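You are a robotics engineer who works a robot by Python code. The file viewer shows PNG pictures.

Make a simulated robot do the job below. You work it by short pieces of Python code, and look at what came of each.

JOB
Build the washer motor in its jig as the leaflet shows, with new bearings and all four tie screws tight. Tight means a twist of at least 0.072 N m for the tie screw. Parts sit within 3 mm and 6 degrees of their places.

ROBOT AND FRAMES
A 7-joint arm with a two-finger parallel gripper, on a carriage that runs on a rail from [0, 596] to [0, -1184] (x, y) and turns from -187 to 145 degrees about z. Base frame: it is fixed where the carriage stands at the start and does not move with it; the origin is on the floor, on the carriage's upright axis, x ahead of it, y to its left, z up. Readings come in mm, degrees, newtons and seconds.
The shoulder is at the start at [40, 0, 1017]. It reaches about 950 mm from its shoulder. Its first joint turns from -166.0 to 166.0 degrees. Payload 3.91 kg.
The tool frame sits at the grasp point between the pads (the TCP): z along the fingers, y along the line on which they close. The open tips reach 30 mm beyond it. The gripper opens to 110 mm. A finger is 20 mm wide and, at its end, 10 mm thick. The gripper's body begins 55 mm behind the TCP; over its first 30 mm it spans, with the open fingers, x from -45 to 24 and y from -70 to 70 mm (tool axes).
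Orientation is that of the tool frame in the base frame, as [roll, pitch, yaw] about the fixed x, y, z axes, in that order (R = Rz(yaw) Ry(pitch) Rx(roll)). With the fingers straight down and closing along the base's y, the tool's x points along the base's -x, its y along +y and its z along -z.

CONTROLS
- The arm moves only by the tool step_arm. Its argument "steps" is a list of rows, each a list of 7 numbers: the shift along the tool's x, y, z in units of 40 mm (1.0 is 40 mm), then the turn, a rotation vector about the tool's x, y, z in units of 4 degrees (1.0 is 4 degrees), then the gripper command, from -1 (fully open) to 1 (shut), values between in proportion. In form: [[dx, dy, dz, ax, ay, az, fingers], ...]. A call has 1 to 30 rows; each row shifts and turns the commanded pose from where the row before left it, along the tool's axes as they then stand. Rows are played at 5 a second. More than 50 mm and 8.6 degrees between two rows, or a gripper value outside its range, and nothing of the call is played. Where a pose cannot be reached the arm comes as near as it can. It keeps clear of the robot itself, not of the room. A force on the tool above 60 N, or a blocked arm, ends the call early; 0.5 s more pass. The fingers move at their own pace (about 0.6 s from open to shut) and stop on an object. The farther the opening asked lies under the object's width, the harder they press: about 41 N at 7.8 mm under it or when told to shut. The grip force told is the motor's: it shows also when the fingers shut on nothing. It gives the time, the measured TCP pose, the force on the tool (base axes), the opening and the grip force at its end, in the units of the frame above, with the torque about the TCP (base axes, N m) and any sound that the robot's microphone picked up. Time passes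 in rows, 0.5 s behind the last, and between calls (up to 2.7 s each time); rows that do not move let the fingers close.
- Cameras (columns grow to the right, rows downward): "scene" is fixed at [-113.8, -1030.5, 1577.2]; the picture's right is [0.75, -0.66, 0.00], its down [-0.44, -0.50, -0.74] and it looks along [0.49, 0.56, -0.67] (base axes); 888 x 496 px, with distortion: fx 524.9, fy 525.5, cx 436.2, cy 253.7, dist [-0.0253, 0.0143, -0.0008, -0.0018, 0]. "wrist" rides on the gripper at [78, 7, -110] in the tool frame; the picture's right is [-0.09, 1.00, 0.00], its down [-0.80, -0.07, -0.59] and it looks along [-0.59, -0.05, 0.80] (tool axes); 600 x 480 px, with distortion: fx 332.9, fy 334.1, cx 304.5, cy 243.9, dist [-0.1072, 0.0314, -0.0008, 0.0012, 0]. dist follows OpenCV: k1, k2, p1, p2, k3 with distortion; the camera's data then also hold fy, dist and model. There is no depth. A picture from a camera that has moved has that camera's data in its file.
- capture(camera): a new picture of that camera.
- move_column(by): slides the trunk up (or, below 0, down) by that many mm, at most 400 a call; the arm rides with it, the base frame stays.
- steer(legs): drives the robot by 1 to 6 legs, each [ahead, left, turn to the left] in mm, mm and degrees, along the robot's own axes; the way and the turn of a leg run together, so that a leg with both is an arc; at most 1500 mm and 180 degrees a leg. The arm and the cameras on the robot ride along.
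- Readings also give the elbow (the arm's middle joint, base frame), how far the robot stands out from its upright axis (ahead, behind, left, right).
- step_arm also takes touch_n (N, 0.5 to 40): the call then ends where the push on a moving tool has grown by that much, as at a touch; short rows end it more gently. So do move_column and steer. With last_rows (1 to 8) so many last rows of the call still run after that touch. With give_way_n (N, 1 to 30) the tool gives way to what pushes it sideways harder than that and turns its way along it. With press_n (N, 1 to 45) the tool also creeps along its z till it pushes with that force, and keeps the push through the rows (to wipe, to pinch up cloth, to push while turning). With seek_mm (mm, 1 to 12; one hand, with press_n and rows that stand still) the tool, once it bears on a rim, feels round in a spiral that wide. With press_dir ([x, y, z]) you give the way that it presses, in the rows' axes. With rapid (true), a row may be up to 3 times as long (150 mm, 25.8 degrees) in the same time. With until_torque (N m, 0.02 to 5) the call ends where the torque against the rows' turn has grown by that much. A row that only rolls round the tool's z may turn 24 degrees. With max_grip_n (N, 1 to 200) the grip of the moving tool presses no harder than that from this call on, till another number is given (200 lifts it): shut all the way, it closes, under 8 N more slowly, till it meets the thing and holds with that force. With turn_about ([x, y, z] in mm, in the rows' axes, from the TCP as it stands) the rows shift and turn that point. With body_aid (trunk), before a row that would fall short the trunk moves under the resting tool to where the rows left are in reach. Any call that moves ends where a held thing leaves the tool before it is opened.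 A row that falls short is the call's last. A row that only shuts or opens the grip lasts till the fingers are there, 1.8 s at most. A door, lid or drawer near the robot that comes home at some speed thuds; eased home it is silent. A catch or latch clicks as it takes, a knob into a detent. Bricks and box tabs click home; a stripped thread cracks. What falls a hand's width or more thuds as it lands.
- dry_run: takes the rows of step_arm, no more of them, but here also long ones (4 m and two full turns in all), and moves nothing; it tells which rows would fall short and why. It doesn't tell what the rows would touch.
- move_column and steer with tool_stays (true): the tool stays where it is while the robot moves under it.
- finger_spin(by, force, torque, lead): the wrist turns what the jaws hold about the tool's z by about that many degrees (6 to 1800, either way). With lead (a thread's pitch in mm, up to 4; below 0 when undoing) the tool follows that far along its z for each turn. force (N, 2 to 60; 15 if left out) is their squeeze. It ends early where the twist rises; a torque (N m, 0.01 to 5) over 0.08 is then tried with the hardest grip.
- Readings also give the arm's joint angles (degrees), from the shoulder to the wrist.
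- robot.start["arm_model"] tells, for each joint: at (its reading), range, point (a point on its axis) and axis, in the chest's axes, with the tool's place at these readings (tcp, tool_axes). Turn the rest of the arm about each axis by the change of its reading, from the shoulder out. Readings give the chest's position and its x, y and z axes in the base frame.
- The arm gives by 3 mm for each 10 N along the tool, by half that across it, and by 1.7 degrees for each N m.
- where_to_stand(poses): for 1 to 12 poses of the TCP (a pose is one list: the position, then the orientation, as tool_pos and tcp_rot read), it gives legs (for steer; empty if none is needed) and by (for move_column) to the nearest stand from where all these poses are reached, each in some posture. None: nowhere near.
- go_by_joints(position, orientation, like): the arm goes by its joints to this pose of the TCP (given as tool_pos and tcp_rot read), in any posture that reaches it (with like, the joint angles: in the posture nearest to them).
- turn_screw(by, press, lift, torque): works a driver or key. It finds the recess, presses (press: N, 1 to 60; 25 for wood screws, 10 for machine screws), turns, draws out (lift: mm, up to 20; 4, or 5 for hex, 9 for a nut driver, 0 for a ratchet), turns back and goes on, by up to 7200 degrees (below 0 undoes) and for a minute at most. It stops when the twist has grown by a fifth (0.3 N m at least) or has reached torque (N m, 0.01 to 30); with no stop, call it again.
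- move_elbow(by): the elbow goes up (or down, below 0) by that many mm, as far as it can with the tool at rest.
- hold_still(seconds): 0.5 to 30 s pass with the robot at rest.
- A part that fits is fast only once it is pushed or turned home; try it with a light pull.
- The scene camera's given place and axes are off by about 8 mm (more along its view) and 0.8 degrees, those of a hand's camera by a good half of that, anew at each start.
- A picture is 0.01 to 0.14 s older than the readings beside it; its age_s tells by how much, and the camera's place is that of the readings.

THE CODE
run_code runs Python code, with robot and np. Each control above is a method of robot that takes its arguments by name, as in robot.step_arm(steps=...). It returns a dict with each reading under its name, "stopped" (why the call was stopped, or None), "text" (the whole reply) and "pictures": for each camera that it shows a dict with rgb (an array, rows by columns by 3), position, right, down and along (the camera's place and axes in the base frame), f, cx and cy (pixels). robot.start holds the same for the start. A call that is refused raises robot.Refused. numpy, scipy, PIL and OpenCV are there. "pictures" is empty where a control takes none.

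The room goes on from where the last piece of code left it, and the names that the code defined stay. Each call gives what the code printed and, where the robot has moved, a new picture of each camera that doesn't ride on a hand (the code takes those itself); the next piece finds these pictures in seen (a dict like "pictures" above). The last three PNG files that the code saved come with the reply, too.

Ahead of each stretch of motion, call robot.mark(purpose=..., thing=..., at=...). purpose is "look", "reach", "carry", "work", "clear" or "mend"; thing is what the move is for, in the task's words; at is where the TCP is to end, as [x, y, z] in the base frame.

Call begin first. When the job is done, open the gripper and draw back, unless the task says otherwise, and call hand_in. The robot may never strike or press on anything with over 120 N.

Request:
begin()

```text
The code runs in /workdir/runs/start0.
time: 0.0
tool_pos: [-3.3, -422.9, 1108.4]
tcp_rot: [-179.9, 0.0, -179.9]
wrist_force: [0.2, 0.2, -0.4]
ft_torque: [-0.02, 0.01, 0.03]
grip_width: 110.0
grasp_force: 0.1
joint angles: [102.3, 5.3, 6.9, 103.4, -0.7, 71.4, -95.2]
elbow: [30.5, -72.2, 1391.0]
trunk travel left (down, up): [-462.0, 128.0]
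robot x, y, heading: [-0.4, 2.1, -0.2]
stands out: [209.0, 209.0, 806.0, 1394.0]
chest position: [0.8, 0.2, 1017.4]
chest axes: [[1.0, 0.0, 0.0], [0.0, 1.0, 0.0], [0.0, 0.0, 1.0]]
at 0 s; pictures: scene
```

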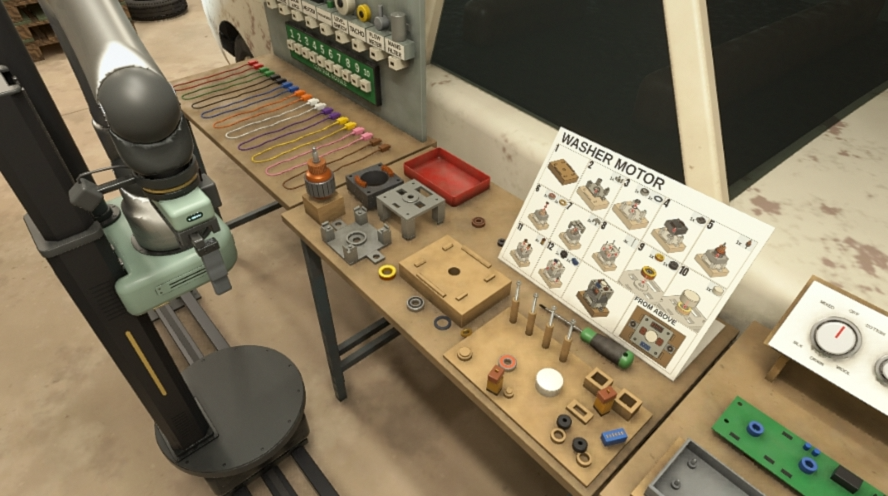

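```python
import numpy as np, cv2
from PIL import Image
s=robot.start
for k,v in s.items():
    if k!='pictures': print(k, v)
for k,v in s['pictures'].items():
    print(k,{a:(b if a!='rgb' else b.shape) for a,b in v.items()})
im=s['pictures']['scene']['rgb']
Image.fromarray(im).save('scene0.png')
def crop(im,x0,y0,x1,y1,sc,name):
    c=im[y0:y1,x0:x1]
    c=cv2.resize(c,None,fx=sc,fy=sc,interpolation=cv2.INTER_CUBIC)
    Image.fromarray(c).save(name)
crop(im,490,115,790,390,4,'a.png')
crop(im,280,130,530,345,5,'b.png')
crop(im,420,270,680,496,5,'c.png')
```

```text
stopped None
text time: 0.0
tool_pos: [-3.3, -422.9, 1108.4]
tcp_rot: [-179.9, 0.0, -179.9]
wrist_force: [0.2, 0.2, -0.4]
ft_torque: [-0.02, 0.01, 0.03]
grip_width: 110.0
grasp_force: 0.1
joint angles: [102.3, 5.3, 6.9, 103.4, -0.7, 71.4, -95.2]
elbow: [30.5, -72.2, 1391.0]
trunk travel left (down, up): [-462.0, 128.0]
robot x, y, heading: [-0.4, 2.1, -0.2]
stands out: [209.0, 209.0, 806.0, 1394.0]
chest position: [0.8, 0.2, 1017.4]
chest axes: [[1.0, 0.0, 0.0], [0.0, 1.0, 0.0], [0.0, 0.0, 1.0]]
time 0.0
tool_pos [-3.3, -422.9, 1108.4]
tcp_rot [-179.9, 0.0, -179.9]
wrist_force [0.2, 0.2, -0.4]
ft_torque [-0.02, 0.01, 0.03]
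grip_width 110.0
grasp_force 0.1
joint angles [102.3, 5.3, 6.9, 103.4, -0.7, 71.4, -95.2]
elbow [30.5, -72.2, 1391.0]
trunk travel left (down, up) [-462.0, 128.0]
robot x, y, heading [-0.4, 2.1, -0.2]
stands out [209.0, 209.0, 806.0, 1394.0]
chest position [0.8, 0.2, 1017.4]
chest axes [[1.0, 0.0, 0.0], [0.0, 1.0, 0.0], [0.0, 0.0, 1.0]]
arm_model {'at': [102.29, 5.27, 6.89, 103.36, -0.67, 71.41, -95.22], 'range': [[-164.0, 164.0], [-84.0, 118.0], [-147.0, 147.0], [2.0, 147.0], [-164.0, 164.0], [-115.0, 115.0], [-172.0, 172.0]], 'point': [[40.0, 0.0, -160.0], [40.0, 0.0, 0.0], [37.8, -10.2, 113.5], [29.0, -71.6, 374.9], [17.6, -192.3, 374.0], [-3.5, -423.4, 296.0], [-3.5, -423.4, 226.0]], 'axis': [[0.0, 0.0, -1.0], [0.9771, -0.2129, 0.0], [-0.0196, -0.0898, 0.9958], [0.9954, -0.0947, 0.011], [-0.0862, -0.9439, -0.3188], [0.9959, -0.091, 0.0], [0.0, 0.0, -1.0]], 'slides': [False, False, False, False, False, False, False], 'tcp': [-3.5, -423.4, 91.0], 'tool_axes': [[-1.0, 0.0, 0.0], [0.0, 1.0, 0.0], [0.0, 0.0, -1.0]]}
scene {'position': array([ -113.8, -1030.5,  1577.2]), 'right': array([ 0.7487, -0.6629,  0.    ]), 'down': array([-0.4447, -0.5022, -0.7416]), 'along': array([ 0.4916,  0.5553, -0.6708]), 'f': 524.9, 'cx': 436.2, 'cy': 253.7, 'fy': 525.5, 'dist': array([-0.0253,  0.0143, -0.0008, -0.0018,  0.    ]), 'model': 'radial', 'age_s': 0.085, 'rgb': (496, 888, 3)}
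wrist {'position': array([ -81.8, -417. , 1218.1]), 'right': array([ 0.0884,  0.9961, -0.0012]), 'down': array([ 0.801 , -0.0704,  0.5945]), 'along': array([ 0.5921, -0.0535, -0.8041]), 'f': 332.9, 'cx': 304.5, 'cy': 243.9, 'fy': 334.1, 'dist': array([-0.1072,  0.0314, -0.0008,  0.0012,  0.    ]), 'model': 'radial', 'age_s': 0.022, 'rgb': (480, 600, 3)}
at 0 s; pictures: a.png, b.png, c.png
```

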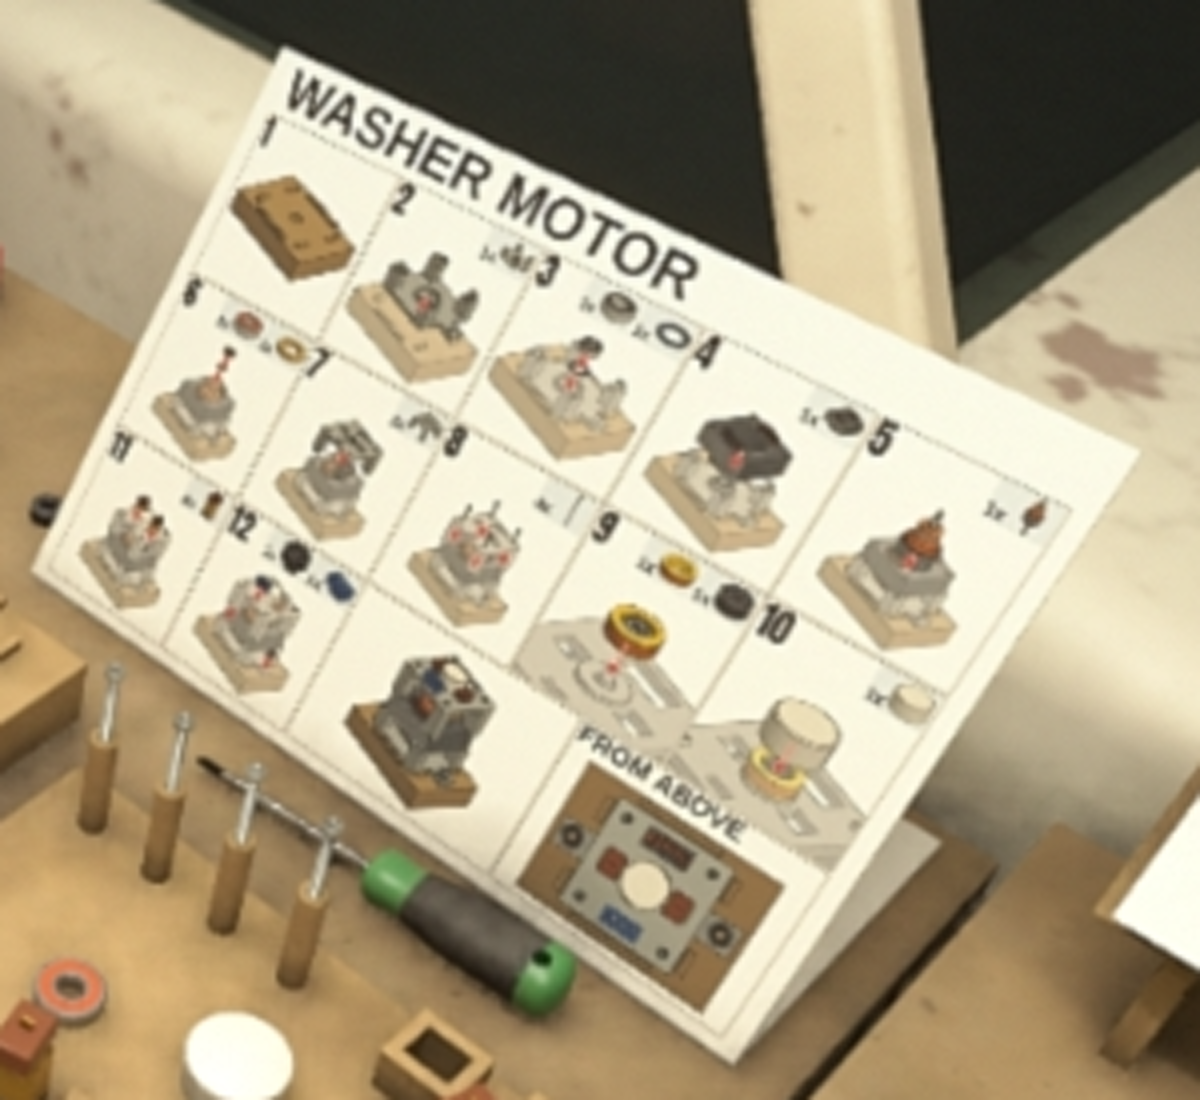

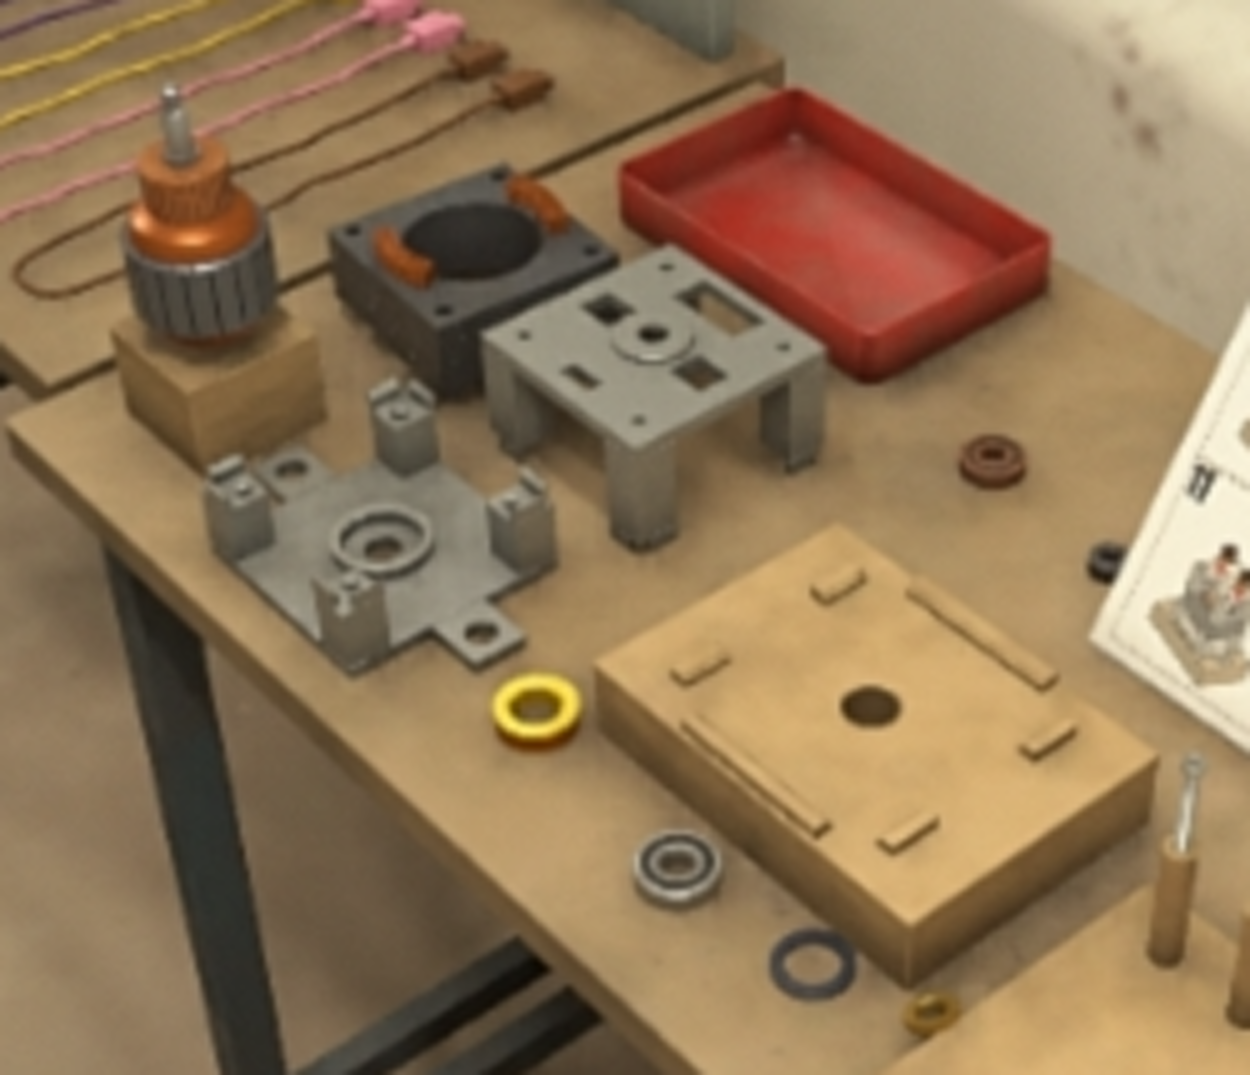

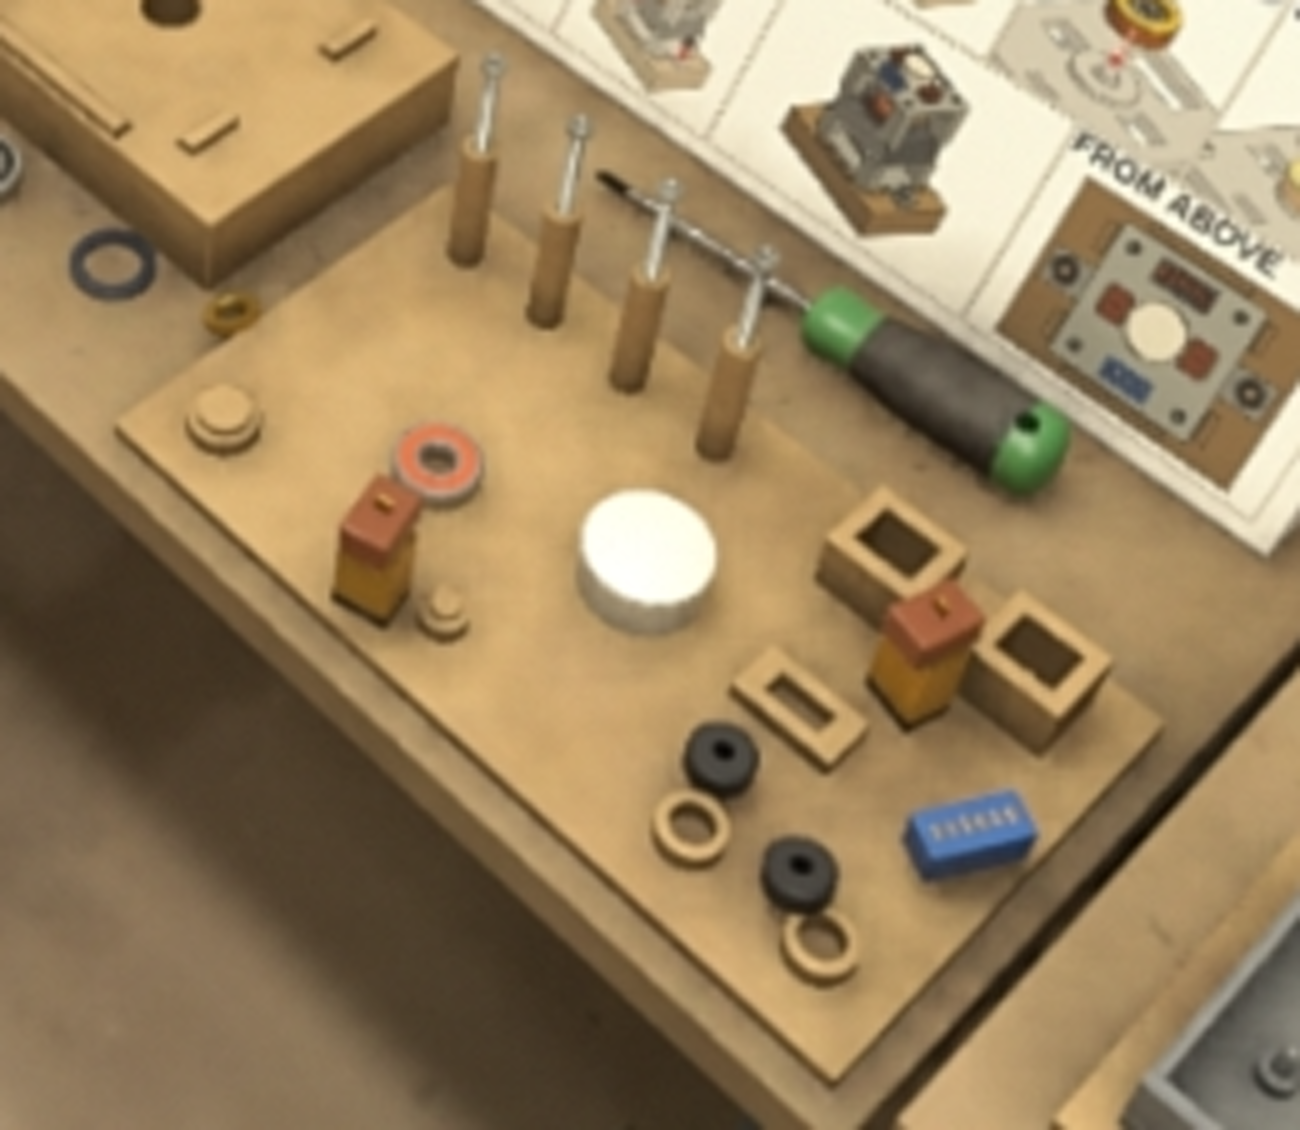

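```python
w0=s['pictures']['wrist']; S0=s['pictures']['scene']
Image.fromarray(cv2.resize(w0['rgb'],None,fx=2,fy=2,interpolation=cv2.INTER_CUBIC)).save('a.png')
r=robot.capture(camera='scene'); print(r.keys())
print(r['text'])
```

```text
dict_keys(['stopped', 'text', 'taken', 'pictures'])
taken
at 0 s; pictures: a.png
```

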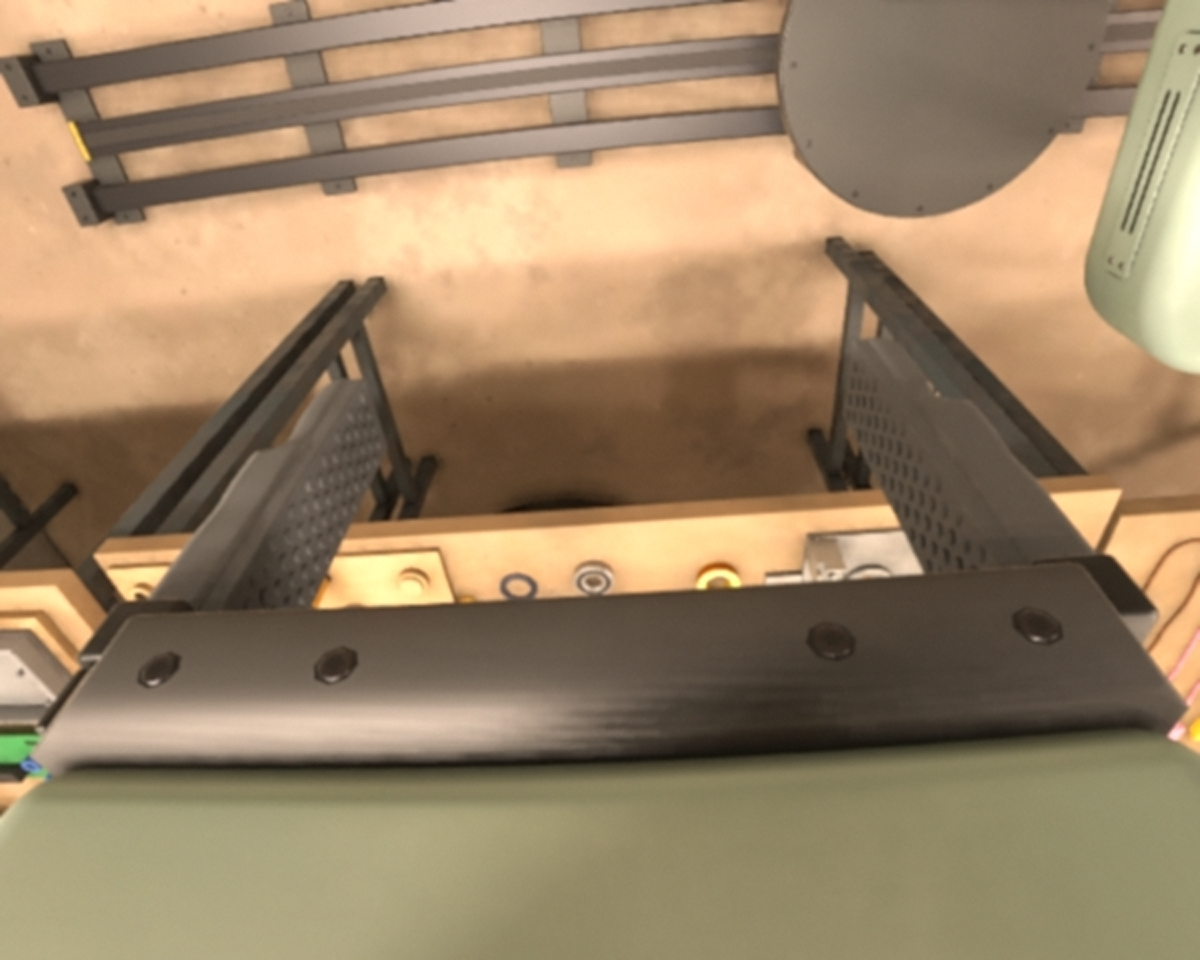

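```python
from scipy.spatial.transform import Rotation as Rot
def Kof(p): return np.array([[p['f'],0,p['cx']],[0,p['fy'],p['cy']],[0,0,1.]])
def Rof(p): 
    M=np.array([p['right'],p['down'],p['along']]).T
    U,_,Vt=np.linalg.svd(M); return U@Vt
def ray(p,u,v):
    n=cv2.undistortPointsIter(np.array([[[u,v]]],float),Kof(p),np.array(p['dist'],float),None,None,(3,100,1e-9))[0,0]
    d=Rof(p)@np.array([n[0],n[1],1.]); return np.array(p['position'],float),d/np.linalg.norm(d)
def onz(p,u,v,z):
    o,d=ray(p,u,v); return o+d*(z-o[2])/d[2]
def proj(p,P):
    P=np.atleast_2d(np.array(P,float)); c=(P-p['position'])@Rof(p)
    uv,_=cv2.projectPoints(c,np.zeros(3),np.zeros(3),Kof(p),np.array(p['dist'],float)); return uv[:,0,:]
def tri(obs):
    A=np.zeros((3,3));b=np.zeros(3);rs=[]
    for p,u,v in obs:
        o,d=ray(p,u,v);M=np.eye(3)-np.outer(d,d);A+=M;b+=M@o;rs.append((o,M))
    X=np.linalg.solve(A,b); return X,[round(float(np.linalg.norm(M@(X-o))),2) for o,M in rs]
np.set_printoptions(precision=2,suppress=True,linewidth=160)
print(tri([(w0,297,288.5),(S0,280+677/5,130+862/5)]))
print(tri([(w0,259,293),(S0,280+813/5,130+963/5)]))
print(tri([(w0,359,289),(S0,280+537/5,130+705/5)]))
print(tri([(w0,560,244.5),(S0,280+8/5,130+425/5)]))
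print(tri([(w0,219,275),(S0,420+118/5,270+428/5)]))
```

```text
(array([ 328.82, -466.33,  794.69]), [2.39, 2.39])
(array([ 339.02, -537.26,  788.41]), [1.39, 1.39])
(array([ 342.33, -356.44,  793.19]), [3.15, 3.15])
(array([282.55,  -4.  , 776.07]), [1.73, 1.73])
(array([ 286.57, -598.53,  791.48]), [0.61, 0.61])
at 0 s; pictures: none, as the robot has not moved
```

```python
# average several scene pictures to reduce noise
def avg(cam,n=8):
    ps=[robot.capture(camera=cam)['pictures'][cam] for i in range(n)]
    p=dict(ps[0]); p['rgb']=np.clip(np.mean([q['rgb'].astype(float) for q in ps],0)+.5,0,255).astype(np.uint8); return p
S0=avg('scene',12)
def ortho(p,x0,x1,y0,y1,z,sc,name=None,grid=None):
    # image up = +x, image left = +y
    H=int((x1-x0)*sc);W=int((y1-y0)*sc)
    xs=x1-(np.arange(H)+.5)/sc; ys=y1-(np.arange(W)+.5)/sc
    X,Y=np.meshgrid(xs,ys,indexing='ij')
    P=np.stack([X,Y,np.full_like(X,z)],-1).reshape(-1,3)
    c=(P-p['position'])@Rof(p)
    x=c[:,0]/c[:,2];y=c[:,1]/c[:,2];r2=x*x+y*y;k1,k2,p1,p2,k3=p['dist']
    f=1+k1*r2+k2*r2*r2+k3*r2**3
    u=(x*f+2*p1*x*y+p2*(r2+2*x*x))*p['f']+p['cx'];v=(y*f+p1*(r2+2*y*y)+2*p2*x*y)*p['fy']+p['cy']
    bad=(c[:,2]<1)|(r2>2.5);u[bad]=-100
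    o=cv2.remap(p['rgb'],u.reshape(H,W).astype(np.float32),v.reshape(H,W).astype(np.float32),cv2.INTER_CUBIC)
    if grid:
        o=o.copy(); ov=o.copy()
        for gx in np.arange(np.ceil(x0/grid)*grid,x1,grid):
            r_=int((x1-gx)*sc);cv2.line(ov,(0,r_),(W,r_),(0,255,255),1);cv2.putText(o,str(int(gx)),(2,r_-2),0,.45,(0,0,255),1);cv2.putText(ov,str(int(gx)),(2,r_-2),0,.45,(0,0,255),1)
        for gy in np.arange(np.ceil(y0/grid)*grid,y1,grid):
            c_=int((y1-gy)*sc);cv2.line(ov,(c_,0),(c_,H),(0,255,255),1);cv2.putText(o,str(int(gy)),(c_+2,12),0,.45,(0,0,255),1);cv2.putText(ov,str(int(gy)),(c_+2,12),0,.45,(0,0,255),1)
        o=cv2.addWeighted(o,.7,ov,.3,0)
    if name: Image.fromarray(o).save(name)
    return o
ortho(S0,230,800,-1000,50,785,1.4,'a.png',50)
src=np.float32([[560.5,127],[774,229],[674,380],[498.5,258]])
dst=np.float32([[0,0],[1500,0],[1500,1100],[0,1100]])
Hm=cv2.getPerspectiveTransform(src,dst)
Image.fromarray(cv2.warpPerspective(S0['rgb'],Hm,(1500,1100),flags=cv2.INTER_CUBIC)).save('b.png')
print(onz(S0,674,380,785),onz(S0,498.5,258,785))
```

```text
[ 562.35 -908.94  785.  ] [ 561.4  -477.63  785.  ]
at 0 s; pictures: a.png, b.png
```

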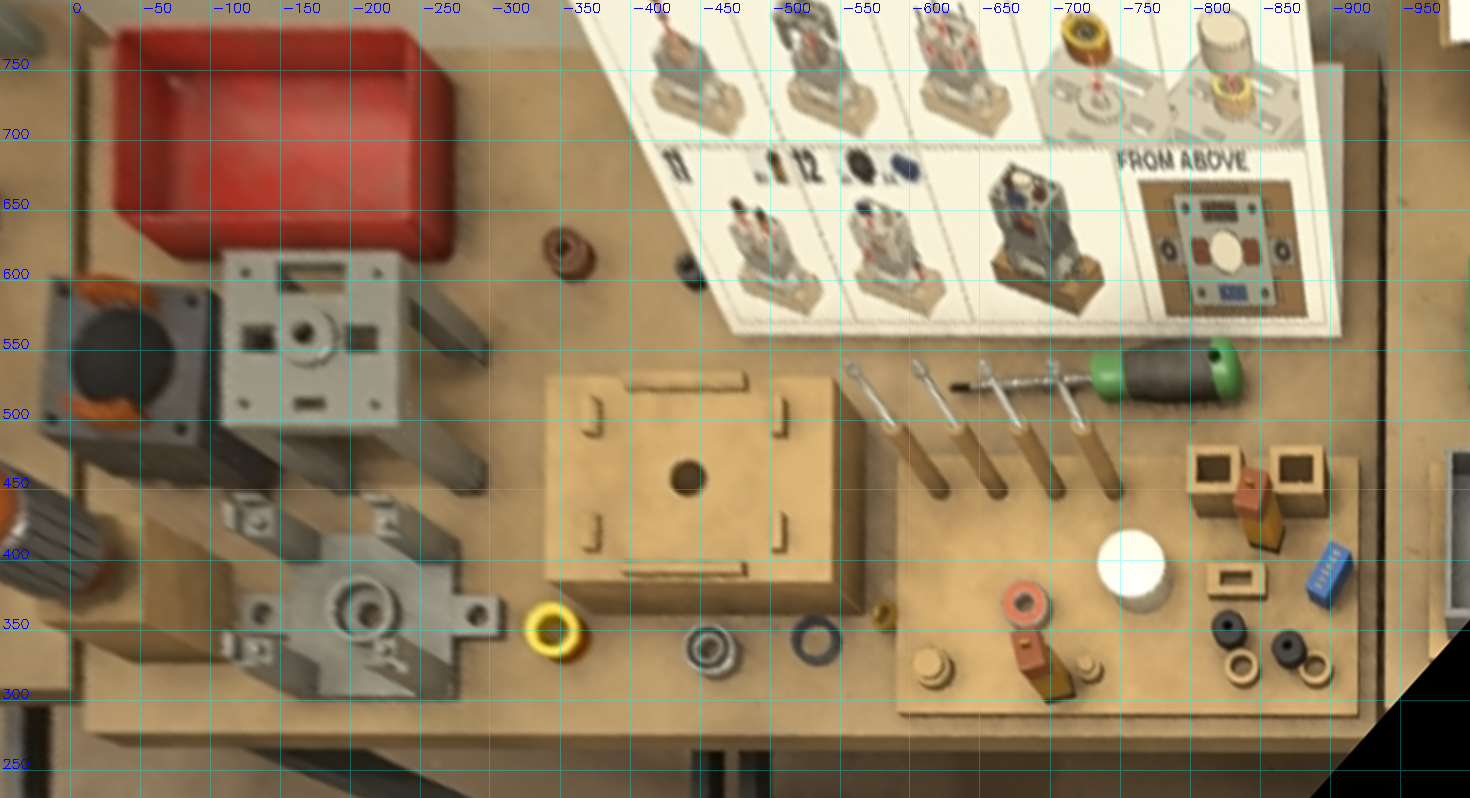

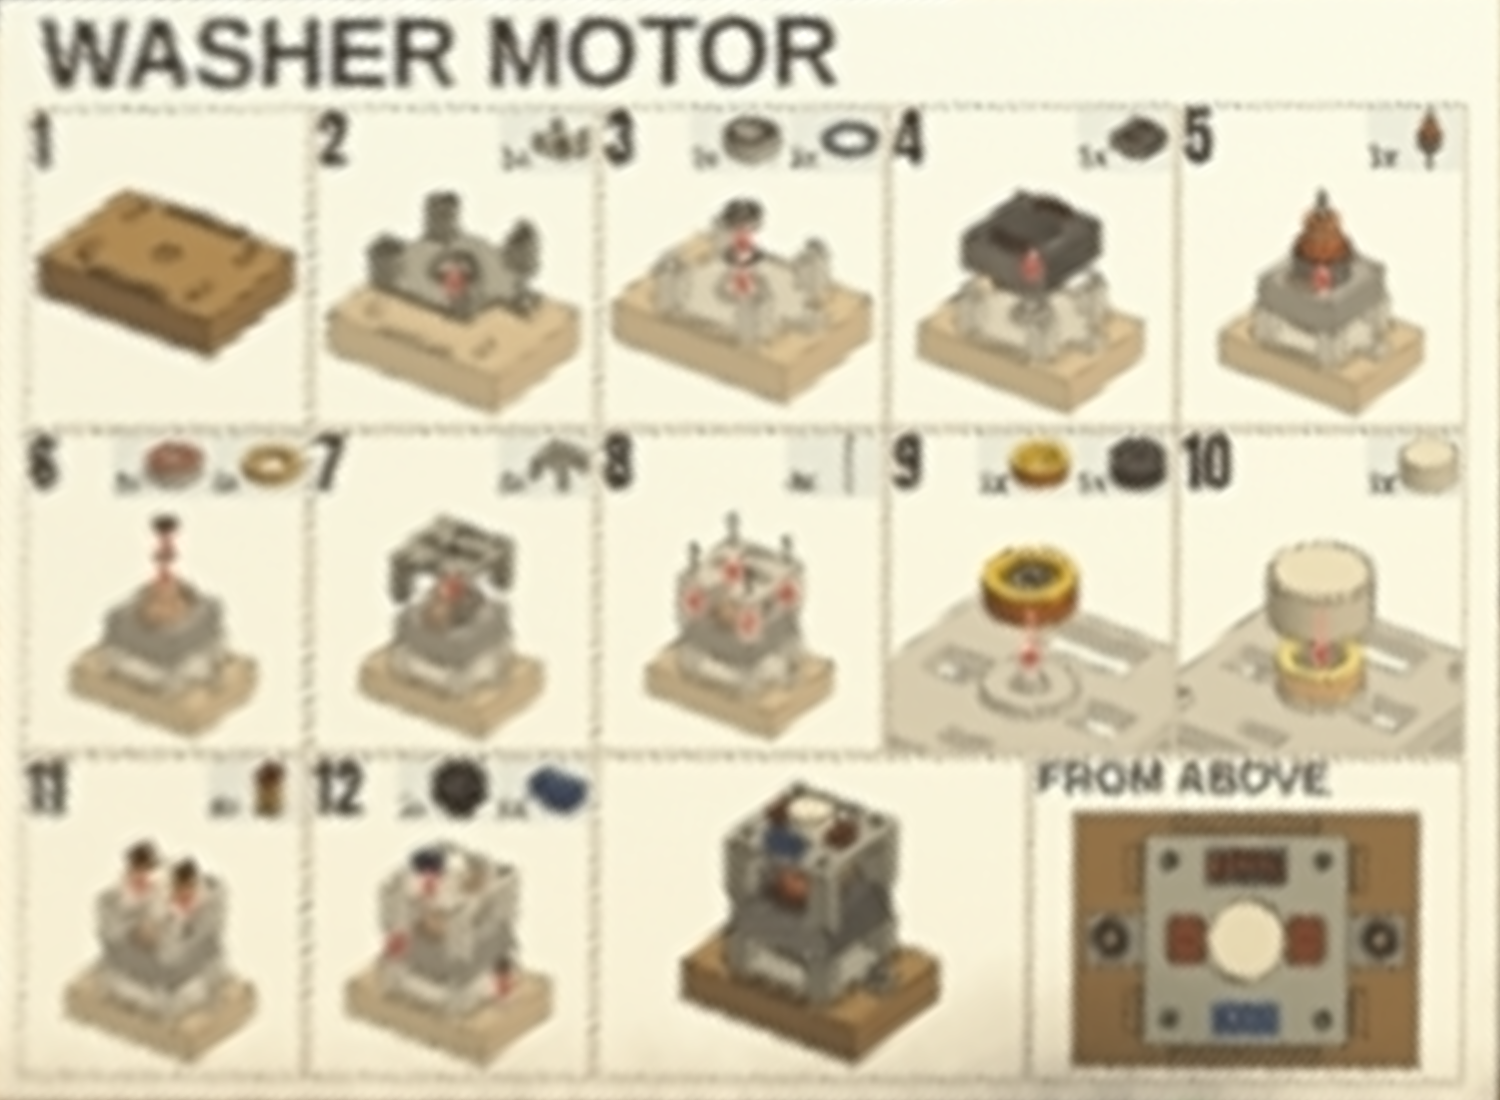

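```python
import pickle
def ony(p,u,v,y):
    o,d=ray(p,u,v); return o+d*(y-o[1])/d[1]
print(ony(S0,560.5,127,-477.6),ony(S0,774,229,-909))
ST={'last':s}
LOG=[]
def Rrpy(r): return Rot.from_euler('xyz',r,degrees=True).as_matrix()
def rpy(R): return Rot.from_matrix(R).as_euler('xyz',degrees=True)
R0=np.diag([-1.,1,-1])
def Rz(a): return Rot.from_euler('z',a,degrees=True).as_matrix()
def Ry(a): return Rot.from_euler('y',a,degrees=True).as_matrix()
def Rx(a): return Rot.from_euler('x',a,degrees=True).as_matrix()
def Rd(yaw=0,tilt=0): # tilt>0: fingers lean away from the camera side (forward)
    return Rz(yaw)@Ry(-tilt)@R0
def cur():
    r=ST['last']; return np.array(r['tool_pos'],float),Rrpy(r['tcp_rot'])
def gcmd(w): return float(np.clip(1-2*w/110.,-1,1))
ST['g']=-1.
def brief(r):
    print('t',r.get('time'),'pos',r.get('tool_pos'),'rot',r.get('tcp_rot'),'F',r.get('wrist_force'),'T',r.get('ft_torque'),'w',r.get('grip_width'),'gf',r.get('grasp_force'),'stop',r.get('stopped'))
    known=('time','tool_pos','tcp_rot','wrist_force','ft_torque','grip_width','grasp_force','joint angles','elbow','trunk travel','robot x','stands out','chest')
    for l in r['text'].split('\n'):
        if not l.startswith(known): print('   >',l)
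def took(r,show=True):
    if 'tool_pos' in r: ST['last']=r
    LOG.append({k:v for k,v in r.items() if k!='pictures'})
    if show: brief(r)
    return r
def rows_from(poses,p,R,gs):
    rows=[]
    for (pn,Rn),g in zip(poses,gs):
        d=R.T@(pn-p)/40; a=np.degrees(Rot.from_matrix(R.T@Rn).as_rotvec())/4
        rows.append([*map(float,d),*map(float,a),float(g)]); p,R=pn,Rn
    return rows
from scipy.spatial.transform import Slerp
def plan(wps,p0,Rs,v=40,w=7.5,rad=25,acc=14,vend=None):
    # wps: list of (pos,R); corners rounded; v mm per row, w deg per row; acc mm per row^2
    P=[p0]+[np.array(a,float) for a,_ in wps]; RR=[Rs]+[b for _,b in wps]
    # dense polyline with param t
    pts=[];ts=[]
    n=len(P)
    def seg(i,f): return P[i]+(P[i+1]-P[i])*f
    L=[max(np.linalg.norm(P[i+1]-P[i]),1e-6) for i in range(n-1)]
    rr=rad if hasattr(rad,'__len__') else [rad]*n
    cut=[0]+[min(rr[i-1],L[i-1]/2,L[i]/2) for i in range(1,n-1)]+[0]
    for i in range(n-1):
        f0=cut[i]/L[i];f1=1-cut[i+1]/L[i]
        for f in np.linspace(f0,f1,60): pts.append(seg(i,f));ts.append(i+f)
        if i<n-2:
            a=seg(i,f1);b=P[i+1];f2=cut[i+1]/L[i+1];c=seg(i+1,f2)
            for u in np.linspace(0,1,40)[1:-1]:
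                pts.append((1-u)**2*a+2*u*(1-u)*b+u*u*c);ts.append((1-u)**2*(i+f1)+2*u*(1-u)*(i+1)+u*u*(i+1+f2))
    pts=np.array(pts);ts=np.clip(np.array(ts),0,n-1)
    sl=Slerp(np.arange(n),Rot.from_matrix(np.array(RR)));rot=sl(ts)
    ds=np.linalg.norm(np.diff(pts,axis=0),axis=1);da=np.degrees((rot[:-1].inv()*rot[1:]).magnitude())
    de=np.maximum(np.maximum(ds,da*v/w),1e-9);S=np.r_[0,np.cumsum(de)]
    vv=np.minimum(v,np.minimum(np.sqrt(2*acc*(S+1e-3)),np.sqrt(2*acc*(S[-1]-S+1e-3))))
    T=np.r_[0,np.cumsum(de/(0.5*(vv[1:]+vv[:-1])))]
    N=max(1,int(np.ceil(T[-1])))
    tq=np.linspace(0,T[-1],N+1)[1:]
    Sq=np.interp(tq,T,S)
    if len(wps)==1 and S[-1]<60: Sq=S[-1]*(0.5-0.5*np.cos(np.pi*np.arange(1,N+1)/N))
    pq=np.stack([np.interp(Sq,S,pts[:,k]) for k in range(3)],1);tt=np.interp(Sq,S,ts);rq=sl(np.clip(tt,0,n-1)).as_matrix()
    return list(zip(pq,rq)),tt
def go(wps,w_open=None,g=None,gat=0.,v=40,w=7.5,rad=25,acc=14,dry=False,tail=0,show=True,base=None,**kw):
    p,R=cur() if base is None else base
    if not isinstance(wps,list): wps=[wps]
    poses,tt=plan(wps,p,R,v,w,rad,acc)
    gn=ST['g'] if (w_open is None and g is None) else (g if g is not None else gcmd(w_open))
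    gs=[gn if t>=gat else ST['g'] for t in tt]
    poses+= [poses[-1]]*tail; gs+=[gn]*tail
    rows=rows_from(poses,p,R,gs)
    if dry:
        for i in range(0,1): print(len(rows),robot.dry_run(steps=rows[:30])['text'])
        return rows
    for i in range(0,len(rows),30):
        r=took(robot.step_arm(steps=rows[i:i+30],**kw),show)
        if r['stopped']: break
    ST['g']=gn; ST['cmd']=poses[-1]
    return r
PICS={}
def snap(name,n=4,scene=True):
    p=avg('wrist',n); p['tcp']=cur(); p['w']=ST['last']['grip_width']; PICS[name]=p
    if scene:
        q=avg('scene',n); q['tcp']=cur(); q['w']=ST['last']['grip_width']; PICS['S_'+name]=q
    return p
def show(p,name='a.png',sc=2,box=None,flip=False):
    im=p['rgb']
    if box is None: box=(0,0,im.shape[1],im.shape[0])
    x0,y0,x1,y1=box
    c=cv2.resize(im[y0:y1,x0:x1],None,fx=sc,fy=sc,interpolation=cv2.INTER_CUBIC)
    if flip: c=c[::-1,::-1]
    Image.fromarray(np.ascontiguousarray(c)).save(name)
snap('start')
print(robot.where_to_stand(poses=[[360,-220,830,180,0,180],[365,-75,900,180,0,180],[500,-95,850,180,0,180],[385,-905,820,180,0,180],[605,-445,820,180,0,180],[440,-465,1100,180,0,180],[330,-466,815,180,0,180]])['text'])
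```

```text
[ 713.98 -477.6  1053.68] [ 710.95 -909.   1052.82]
legs: [[0.1, -449.8, 0.0]]
by: 0.0
at 0 s; pictures: scene
```

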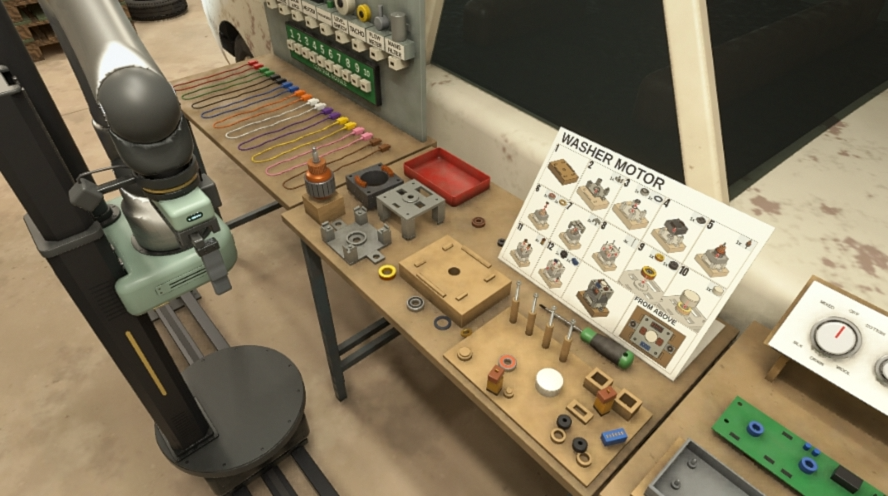

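```python
robot.mark(purpose="reach",thing="stand in front of the jig",at=[-3,-853,1108])
r=took(robot.steer(legs=[[0,-430,0]]))
robot.mark(purpose="look",thing="leaflet",at=[474,-700,1078])
wp=[([250,-810,1100],Rd(0,15)),([474,-700,1078],Rd(0,31))]
go(wp,rad=130,dry=True)
r=go(wp,rad=130)
print(r['joint angles'],r['pictures'].keys())
p=snap('leaf',8)
show(p,'a.png',2.5,(0,0,600,330),flip=True)
```

```text
t 2.7 pos [-1.3, -854.6, 1107.5] rot [180.0, 0.0, -179.8] F [0.6, -0.2, -0.3] T [-0.01, -0.01, -0.01] w 110.0 gf 0.0 stop None
16 every row is in reach
t 6.3 pos [474.2, -699.3, 1079.5] rot [179.8, 30.8, 179.9] F [0.0, -0.9, 1.0] T [-0.05, 0.01, 0.01] w 110.0 gf 0.1 stop None
   > joints allow a turn about the tool's z of: [230.0, -190.0]
[69.8, 9.0, 33.3, 109.8, 21.3, 39.6, -51.2] dict_keys([])
at 6 s; pictures: scene, a.png
```

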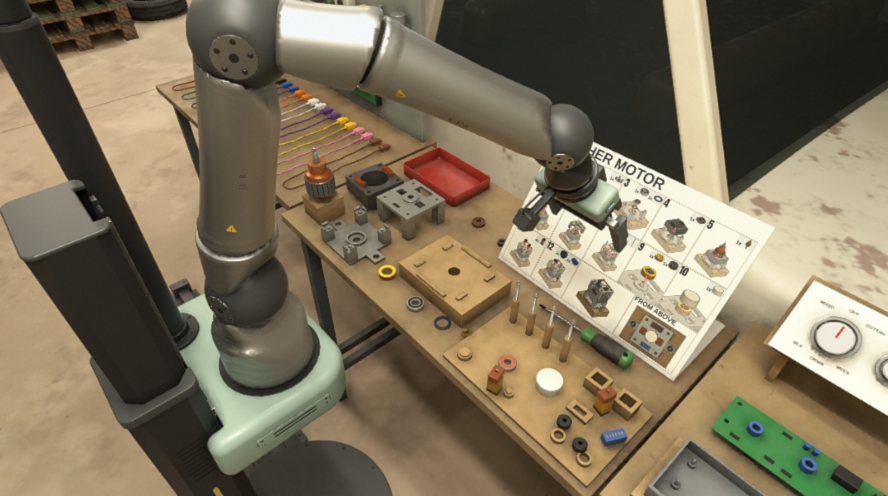

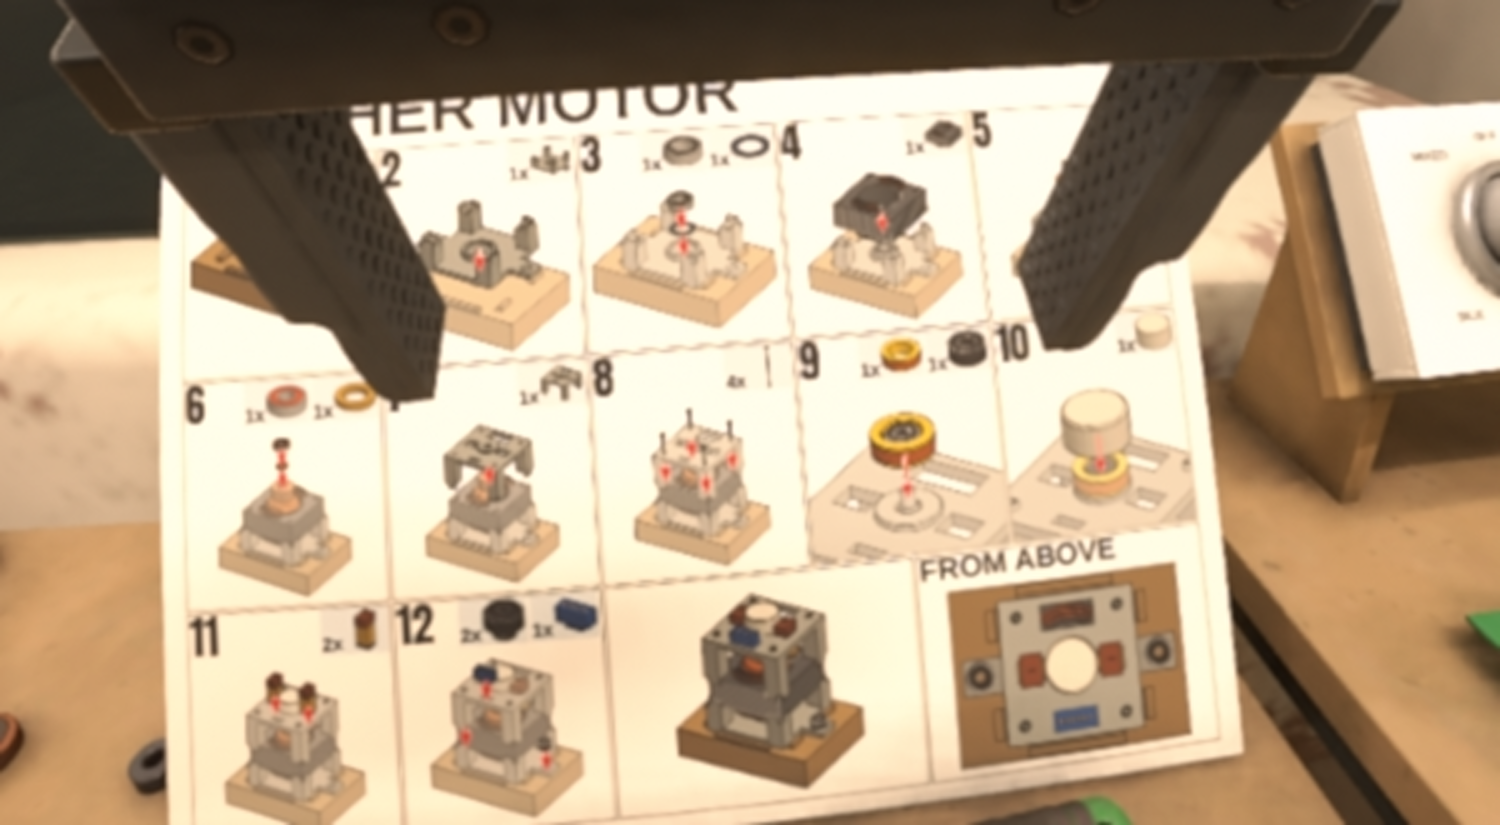

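```python
p=snap('leaf',24,scene=False)
def sharp(p,a=1.0,s_=1.2):
    q=dict(p);im=p['rgb'].astype(np.float32);b=cv2.GaussianBlur(im,(0,0),s_);q['rgb']=np.clip(im+a*(im-b),0,255).astype(np.uint8);return q
q=sharp(p)
show(q,'a.png',6,(190,180,440,290),flip=True)
show(q,'b.png',6,(100,0,370,210),flip=True)
show(q,'c.png',6,(340,0,560,190),flip=True)
```

```text
at 6 s; pictures: a.png, b.png, c.png
```

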